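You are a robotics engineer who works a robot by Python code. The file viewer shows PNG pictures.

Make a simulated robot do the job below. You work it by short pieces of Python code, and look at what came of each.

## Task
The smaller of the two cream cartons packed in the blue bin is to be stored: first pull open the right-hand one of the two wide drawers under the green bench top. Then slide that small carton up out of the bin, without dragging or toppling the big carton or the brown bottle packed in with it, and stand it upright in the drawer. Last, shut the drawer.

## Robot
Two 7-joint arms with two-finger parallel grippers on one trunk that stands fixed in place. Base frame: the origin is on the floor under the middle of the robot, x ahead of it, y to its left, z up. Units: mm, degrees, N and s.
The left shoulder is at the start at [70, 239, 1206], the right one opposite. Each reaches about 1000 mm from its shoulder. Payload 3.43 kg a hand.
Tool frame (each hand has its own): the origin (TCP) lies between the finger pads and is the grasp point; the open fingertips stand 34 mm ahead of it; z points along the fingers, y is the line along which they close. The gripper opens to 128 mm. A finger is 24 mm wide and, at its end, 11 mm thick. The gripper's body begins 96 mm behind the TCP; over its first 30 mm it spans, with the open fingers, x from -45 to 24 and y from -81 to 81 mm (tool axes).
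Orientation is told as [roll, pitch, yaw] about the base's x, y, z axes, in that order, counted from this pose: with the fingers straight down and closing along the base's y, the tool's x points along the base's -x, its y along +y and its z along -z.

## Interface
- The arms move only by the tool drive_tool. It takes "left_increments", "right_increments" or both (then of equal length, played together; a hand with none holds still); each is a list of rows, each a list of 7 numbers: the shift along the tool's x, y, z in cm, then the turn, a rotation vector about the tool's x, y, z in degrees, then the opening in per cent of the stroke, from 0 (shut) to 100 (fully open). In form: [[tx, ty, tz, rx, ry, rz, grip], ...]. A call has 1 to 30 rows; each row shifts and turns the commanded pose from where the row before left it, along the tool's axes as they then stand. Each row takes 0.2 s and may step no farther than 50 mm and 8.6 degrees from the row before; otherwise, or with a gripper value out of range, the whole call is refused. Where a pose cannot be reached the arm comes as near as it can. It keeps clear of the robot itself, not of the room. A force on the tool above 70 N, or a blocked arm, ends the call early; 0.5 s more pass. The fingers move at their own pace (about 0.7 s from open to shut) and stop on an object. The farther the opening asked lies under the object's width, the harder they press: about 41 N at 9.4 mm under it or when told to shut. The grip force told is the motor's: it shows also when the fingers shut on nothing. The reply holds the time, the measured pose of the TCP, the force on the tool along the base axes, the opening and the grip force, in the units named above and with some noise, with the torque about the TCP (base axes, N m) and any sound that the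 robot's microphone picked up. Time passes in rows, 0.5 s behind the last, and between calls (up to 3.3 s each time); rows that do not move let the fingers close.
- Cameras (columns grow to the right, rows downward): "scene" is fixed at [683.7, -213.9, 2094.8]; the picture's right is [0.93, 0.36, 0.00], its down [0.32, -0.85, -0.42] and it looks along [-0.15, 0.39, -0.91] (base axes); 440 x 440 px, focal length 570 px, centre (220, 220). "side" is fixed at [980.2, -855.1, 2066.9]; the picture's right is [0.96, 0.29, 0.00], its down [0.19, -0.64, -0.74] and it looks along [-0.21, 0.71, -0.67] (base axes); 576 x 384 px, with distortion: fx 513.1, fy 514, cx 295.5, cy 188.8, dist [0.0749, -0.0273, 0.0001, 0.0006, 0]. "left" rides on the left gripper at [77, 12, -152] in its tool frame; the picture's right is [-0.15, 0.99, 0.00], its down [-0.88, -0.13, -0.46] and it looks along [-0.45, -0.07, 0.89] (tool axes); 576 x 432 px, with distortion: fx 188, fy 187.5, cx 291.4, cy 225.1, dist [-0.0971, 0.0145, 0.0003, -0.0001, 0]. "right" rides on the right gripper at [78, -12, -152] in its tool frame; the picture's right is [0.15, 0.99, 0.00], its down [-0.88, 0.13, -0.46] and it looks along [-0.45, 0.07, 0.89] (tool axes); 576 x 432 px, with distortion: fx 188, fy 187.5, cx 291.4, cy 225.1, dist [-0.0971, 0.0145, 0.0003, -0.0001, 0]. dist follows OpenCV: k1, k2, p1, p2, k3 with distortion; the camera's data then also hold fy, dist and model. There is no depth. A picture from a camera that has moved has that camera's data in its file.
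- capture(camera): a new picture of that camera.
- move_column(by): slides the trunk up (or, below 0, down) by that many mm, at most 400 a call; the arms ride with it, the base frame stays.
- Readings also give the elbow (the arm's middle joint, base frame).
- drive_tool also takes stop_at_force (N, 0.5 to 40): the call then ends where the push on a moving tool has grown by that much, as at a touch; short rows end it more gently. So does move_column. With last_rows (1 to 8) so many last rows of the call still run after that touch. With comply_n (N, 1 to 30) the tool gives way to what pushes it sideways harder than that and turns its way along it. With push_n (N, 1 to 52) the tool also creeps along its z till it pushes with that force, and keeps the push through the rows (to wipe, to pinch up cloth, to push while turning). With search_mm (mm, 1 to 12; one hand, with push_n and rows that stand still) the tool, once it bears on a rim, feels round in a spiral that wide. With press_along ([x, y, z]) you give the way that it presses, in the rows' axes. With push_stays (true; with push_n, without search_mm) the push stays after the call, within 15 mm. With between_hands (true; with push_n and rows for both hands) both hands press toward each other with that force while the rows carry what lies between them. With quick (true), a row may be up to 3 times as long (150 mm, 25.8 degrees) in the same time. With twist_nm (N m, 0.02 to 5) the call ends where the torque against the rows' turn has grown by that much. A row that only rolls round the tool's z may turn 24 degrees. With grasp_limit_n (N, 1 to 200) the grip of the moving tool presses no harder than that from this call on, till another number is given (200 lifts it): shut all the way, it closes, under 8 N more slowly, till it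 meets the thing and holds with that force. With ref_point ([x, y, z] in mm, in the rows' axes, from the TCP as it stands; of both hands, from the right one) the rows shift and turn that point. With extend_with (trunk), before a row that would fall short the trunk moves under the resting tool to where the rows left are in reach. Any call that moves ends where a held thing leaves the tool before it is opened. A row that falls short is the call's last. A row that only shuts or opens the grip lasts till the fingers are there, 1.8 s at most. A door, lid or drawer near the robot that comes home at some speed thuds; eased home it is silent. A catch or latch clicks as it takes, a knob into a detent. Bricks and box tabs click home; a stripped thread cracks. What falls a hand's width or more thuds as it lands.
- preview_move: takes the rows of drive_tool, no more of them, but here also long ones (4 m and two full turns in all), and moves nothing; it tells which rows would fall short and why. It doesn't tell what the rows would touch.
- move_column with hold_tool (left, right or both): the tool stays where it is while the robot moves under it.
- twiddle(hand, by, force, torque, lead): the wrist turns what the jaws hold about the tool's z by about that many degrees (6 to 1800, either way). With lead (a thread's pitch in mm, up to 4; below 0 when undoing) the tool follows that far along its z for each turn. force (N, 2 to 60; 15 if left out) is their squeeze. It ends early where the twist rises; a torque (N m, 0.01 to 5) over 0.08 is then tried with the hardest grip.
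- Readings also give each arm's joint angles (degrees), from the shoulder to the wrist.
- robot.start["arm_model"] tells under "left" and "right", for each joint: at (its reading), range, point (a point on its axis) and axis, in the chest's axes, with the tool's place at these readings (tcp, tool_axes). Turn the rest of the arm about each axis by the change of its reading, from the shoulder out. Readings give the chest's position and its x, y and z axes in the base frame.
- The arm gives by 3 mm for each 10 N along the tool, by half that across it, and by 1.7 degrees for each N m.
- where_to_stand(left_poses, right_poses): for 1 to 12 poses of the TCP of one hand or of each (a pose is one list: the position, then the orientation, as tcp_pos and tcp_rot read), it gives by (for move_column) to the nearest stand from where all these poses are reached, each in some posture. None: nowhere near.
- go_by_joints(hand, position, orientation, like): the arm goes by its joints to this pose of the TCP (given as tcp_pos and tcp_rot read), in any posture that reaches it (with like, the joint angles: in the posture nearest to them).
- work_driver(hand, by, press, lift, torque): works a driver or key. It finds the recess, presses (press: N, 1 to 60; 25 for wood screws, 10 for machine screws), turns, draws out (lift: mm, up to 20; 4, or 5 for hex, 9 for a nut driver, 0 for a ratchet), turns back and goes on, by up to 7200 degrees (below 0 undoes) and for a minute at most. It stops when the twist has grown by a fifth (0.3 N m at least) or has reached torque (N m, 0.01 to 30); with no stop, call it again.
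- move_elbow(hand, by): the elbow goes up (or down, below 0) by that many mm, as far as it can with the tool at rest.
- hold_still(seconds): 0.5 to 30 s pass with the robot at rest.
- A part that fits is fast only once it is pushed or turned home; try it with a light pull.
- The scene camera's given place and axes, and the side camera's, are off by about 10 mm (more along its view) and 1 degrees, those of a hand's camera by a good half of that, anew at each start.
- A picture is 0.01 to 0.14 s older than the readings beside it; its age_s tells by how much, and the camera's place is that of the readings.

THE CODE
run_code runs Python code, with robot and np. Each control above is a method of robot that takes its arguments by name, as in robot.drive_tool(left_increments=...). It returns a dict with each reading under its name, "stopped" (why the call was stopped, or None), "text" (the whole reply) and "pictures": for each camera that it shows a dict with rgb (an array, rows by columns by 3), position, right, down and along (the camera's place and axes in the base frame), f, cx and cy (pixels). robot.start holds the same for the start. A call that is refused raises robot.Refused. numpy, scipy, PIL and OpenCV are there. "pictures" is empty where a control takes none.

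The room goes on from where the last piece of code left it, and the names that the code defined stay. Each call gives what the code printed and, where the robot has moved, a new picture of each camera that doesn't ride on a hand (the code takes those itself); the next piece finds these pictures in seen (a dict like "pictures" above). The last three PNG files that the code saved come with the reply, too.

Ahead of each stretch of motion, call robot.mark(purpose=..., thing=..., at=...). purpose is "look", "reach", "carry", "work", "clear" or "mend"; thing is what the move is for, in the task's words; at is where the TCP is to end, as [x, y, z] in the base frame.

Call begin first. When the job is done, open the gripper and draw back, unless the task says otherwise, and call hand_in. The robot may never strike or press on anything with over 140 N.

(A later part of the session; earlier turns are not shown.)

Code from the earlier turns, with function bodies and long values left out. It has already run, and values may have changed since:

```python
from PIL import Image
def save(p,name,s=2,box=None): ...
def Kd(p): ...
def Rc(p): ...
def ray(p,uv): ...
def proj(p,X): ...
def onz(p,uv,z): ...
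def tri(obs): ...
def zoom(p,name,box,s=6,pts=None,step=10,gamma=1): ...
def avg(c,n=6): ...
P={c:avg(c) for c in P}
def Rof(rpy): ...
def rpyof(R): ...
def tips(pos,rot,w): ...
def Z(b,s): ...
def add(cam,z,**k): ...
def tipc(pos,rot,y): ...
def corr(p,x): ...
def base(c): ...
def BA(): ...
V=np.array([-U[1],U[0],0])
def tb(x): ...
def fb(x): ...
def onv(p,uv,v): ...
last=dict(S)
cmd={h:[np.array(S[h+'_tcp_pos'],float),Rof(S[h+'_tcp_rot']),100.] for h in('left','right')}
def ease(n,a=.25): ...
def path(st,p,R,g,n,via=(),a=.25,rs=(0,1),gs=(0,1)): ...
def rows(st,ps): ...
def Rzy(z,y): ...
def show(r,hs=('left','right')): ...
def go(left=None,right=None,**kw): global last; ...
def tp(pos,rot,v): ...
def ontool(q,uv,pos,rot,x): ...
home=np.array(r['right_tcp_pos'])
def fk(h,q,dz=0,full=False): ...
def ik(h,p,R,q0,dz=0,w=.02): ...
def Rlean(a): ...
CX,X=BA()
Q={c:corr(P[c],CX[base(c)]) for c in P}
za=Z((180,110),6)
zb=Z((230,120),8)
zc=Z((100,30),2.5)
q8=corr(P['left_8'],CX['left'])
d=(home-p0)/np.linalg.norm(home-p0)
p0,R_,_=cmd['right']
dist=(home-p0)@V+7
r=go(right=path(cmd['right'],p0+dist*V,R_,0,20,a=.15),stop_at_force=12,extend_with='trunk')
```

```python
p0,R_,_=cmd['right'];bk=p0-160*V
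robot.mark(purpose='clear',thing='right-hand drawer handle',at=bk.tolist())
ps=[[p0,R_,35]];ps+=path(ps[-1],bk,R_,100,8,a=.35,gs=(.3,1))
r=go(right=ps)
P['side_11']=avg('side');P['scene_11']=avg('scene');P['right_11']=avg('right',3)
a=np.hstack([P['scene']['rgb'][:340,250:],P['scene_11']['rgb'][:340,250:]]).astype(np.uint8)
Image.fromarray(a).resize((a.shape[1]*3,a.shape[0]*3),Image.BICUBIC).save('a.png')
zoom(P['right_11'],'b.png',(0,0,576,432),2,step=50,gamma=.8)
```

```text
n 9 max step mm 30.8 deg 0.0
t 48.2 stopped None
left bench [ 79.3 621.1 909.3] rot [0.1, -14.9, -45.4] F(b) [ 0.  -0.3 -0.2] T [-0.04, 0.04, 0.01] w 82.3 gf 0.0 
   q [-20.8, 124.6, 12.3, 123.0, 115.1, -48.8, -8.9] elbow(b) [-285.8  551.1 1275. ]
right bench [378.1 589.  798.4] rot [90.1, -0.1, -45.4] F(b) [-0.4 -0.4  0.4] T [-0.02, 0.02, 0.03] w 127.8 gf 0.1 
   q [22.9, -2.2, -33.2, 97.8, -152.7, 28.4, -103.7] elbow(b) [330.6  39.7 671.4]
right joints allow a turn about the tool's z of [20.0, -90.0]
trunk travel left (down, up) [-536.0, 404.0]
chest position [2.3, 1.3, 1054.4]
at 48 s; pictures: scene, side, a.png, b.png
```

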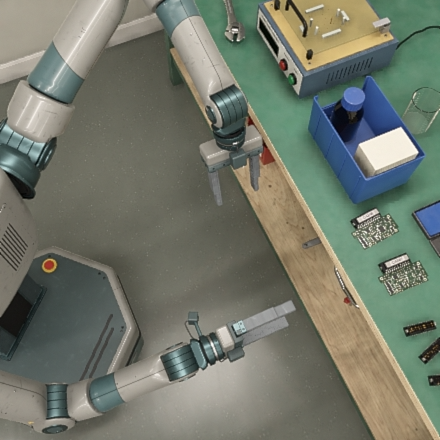

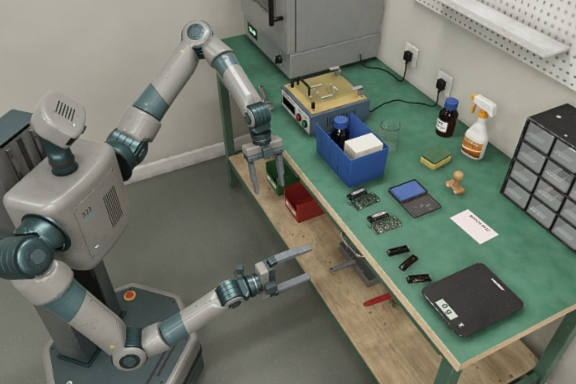

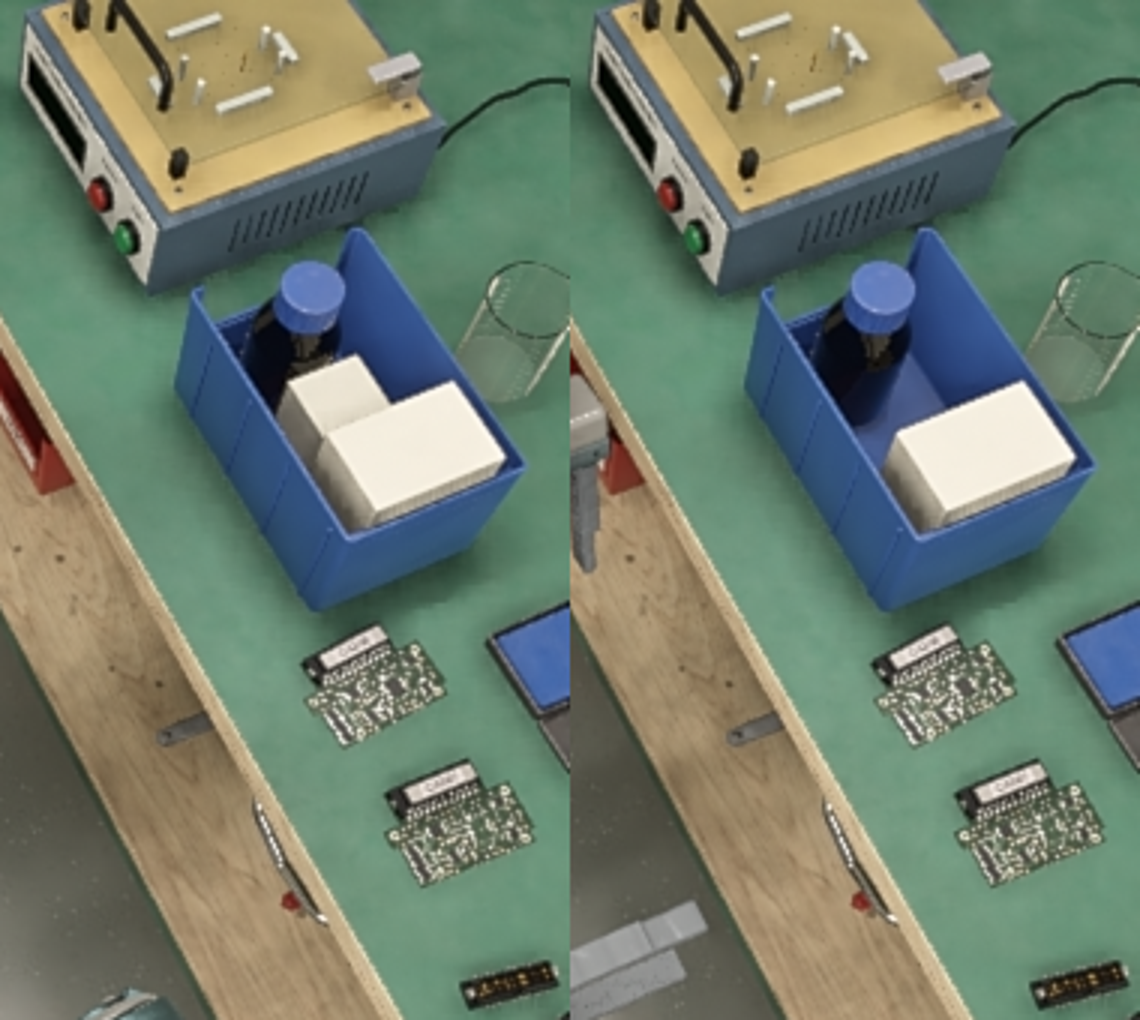

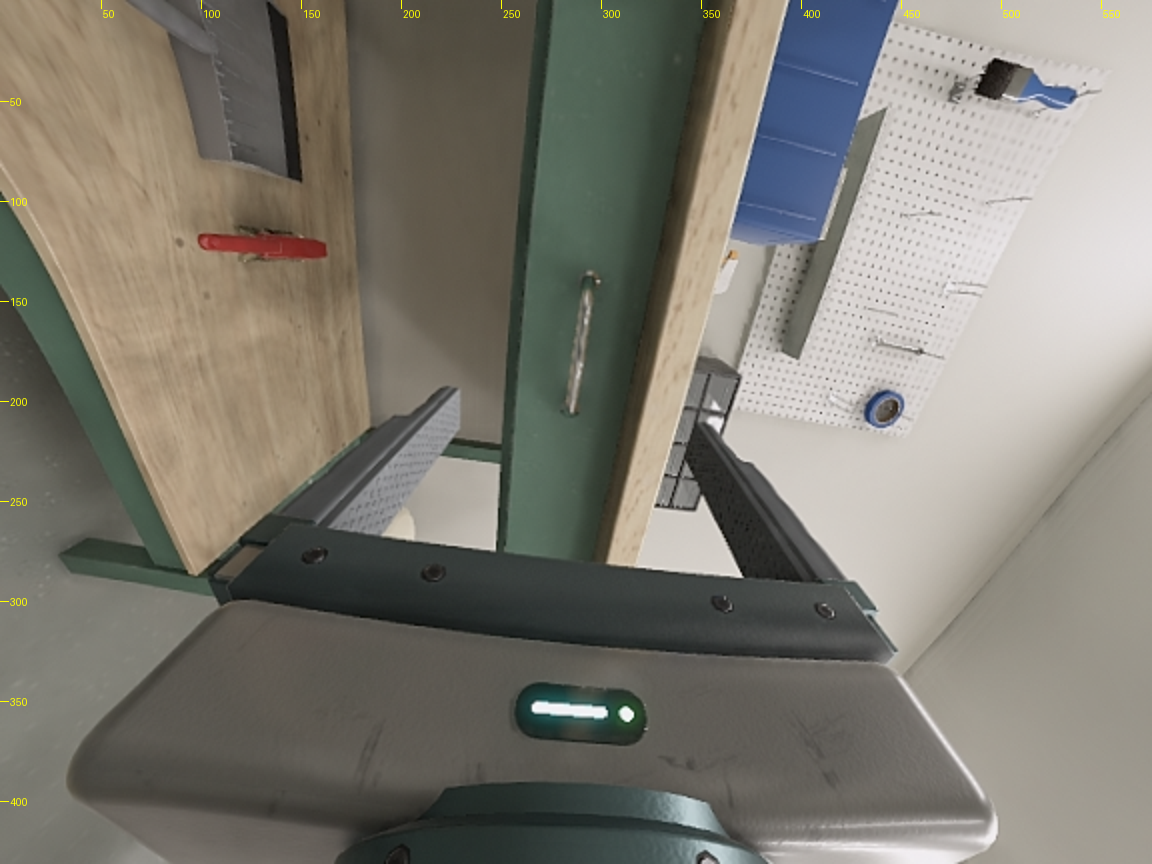

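Request:
hand_in()

```text
Handed in.
```

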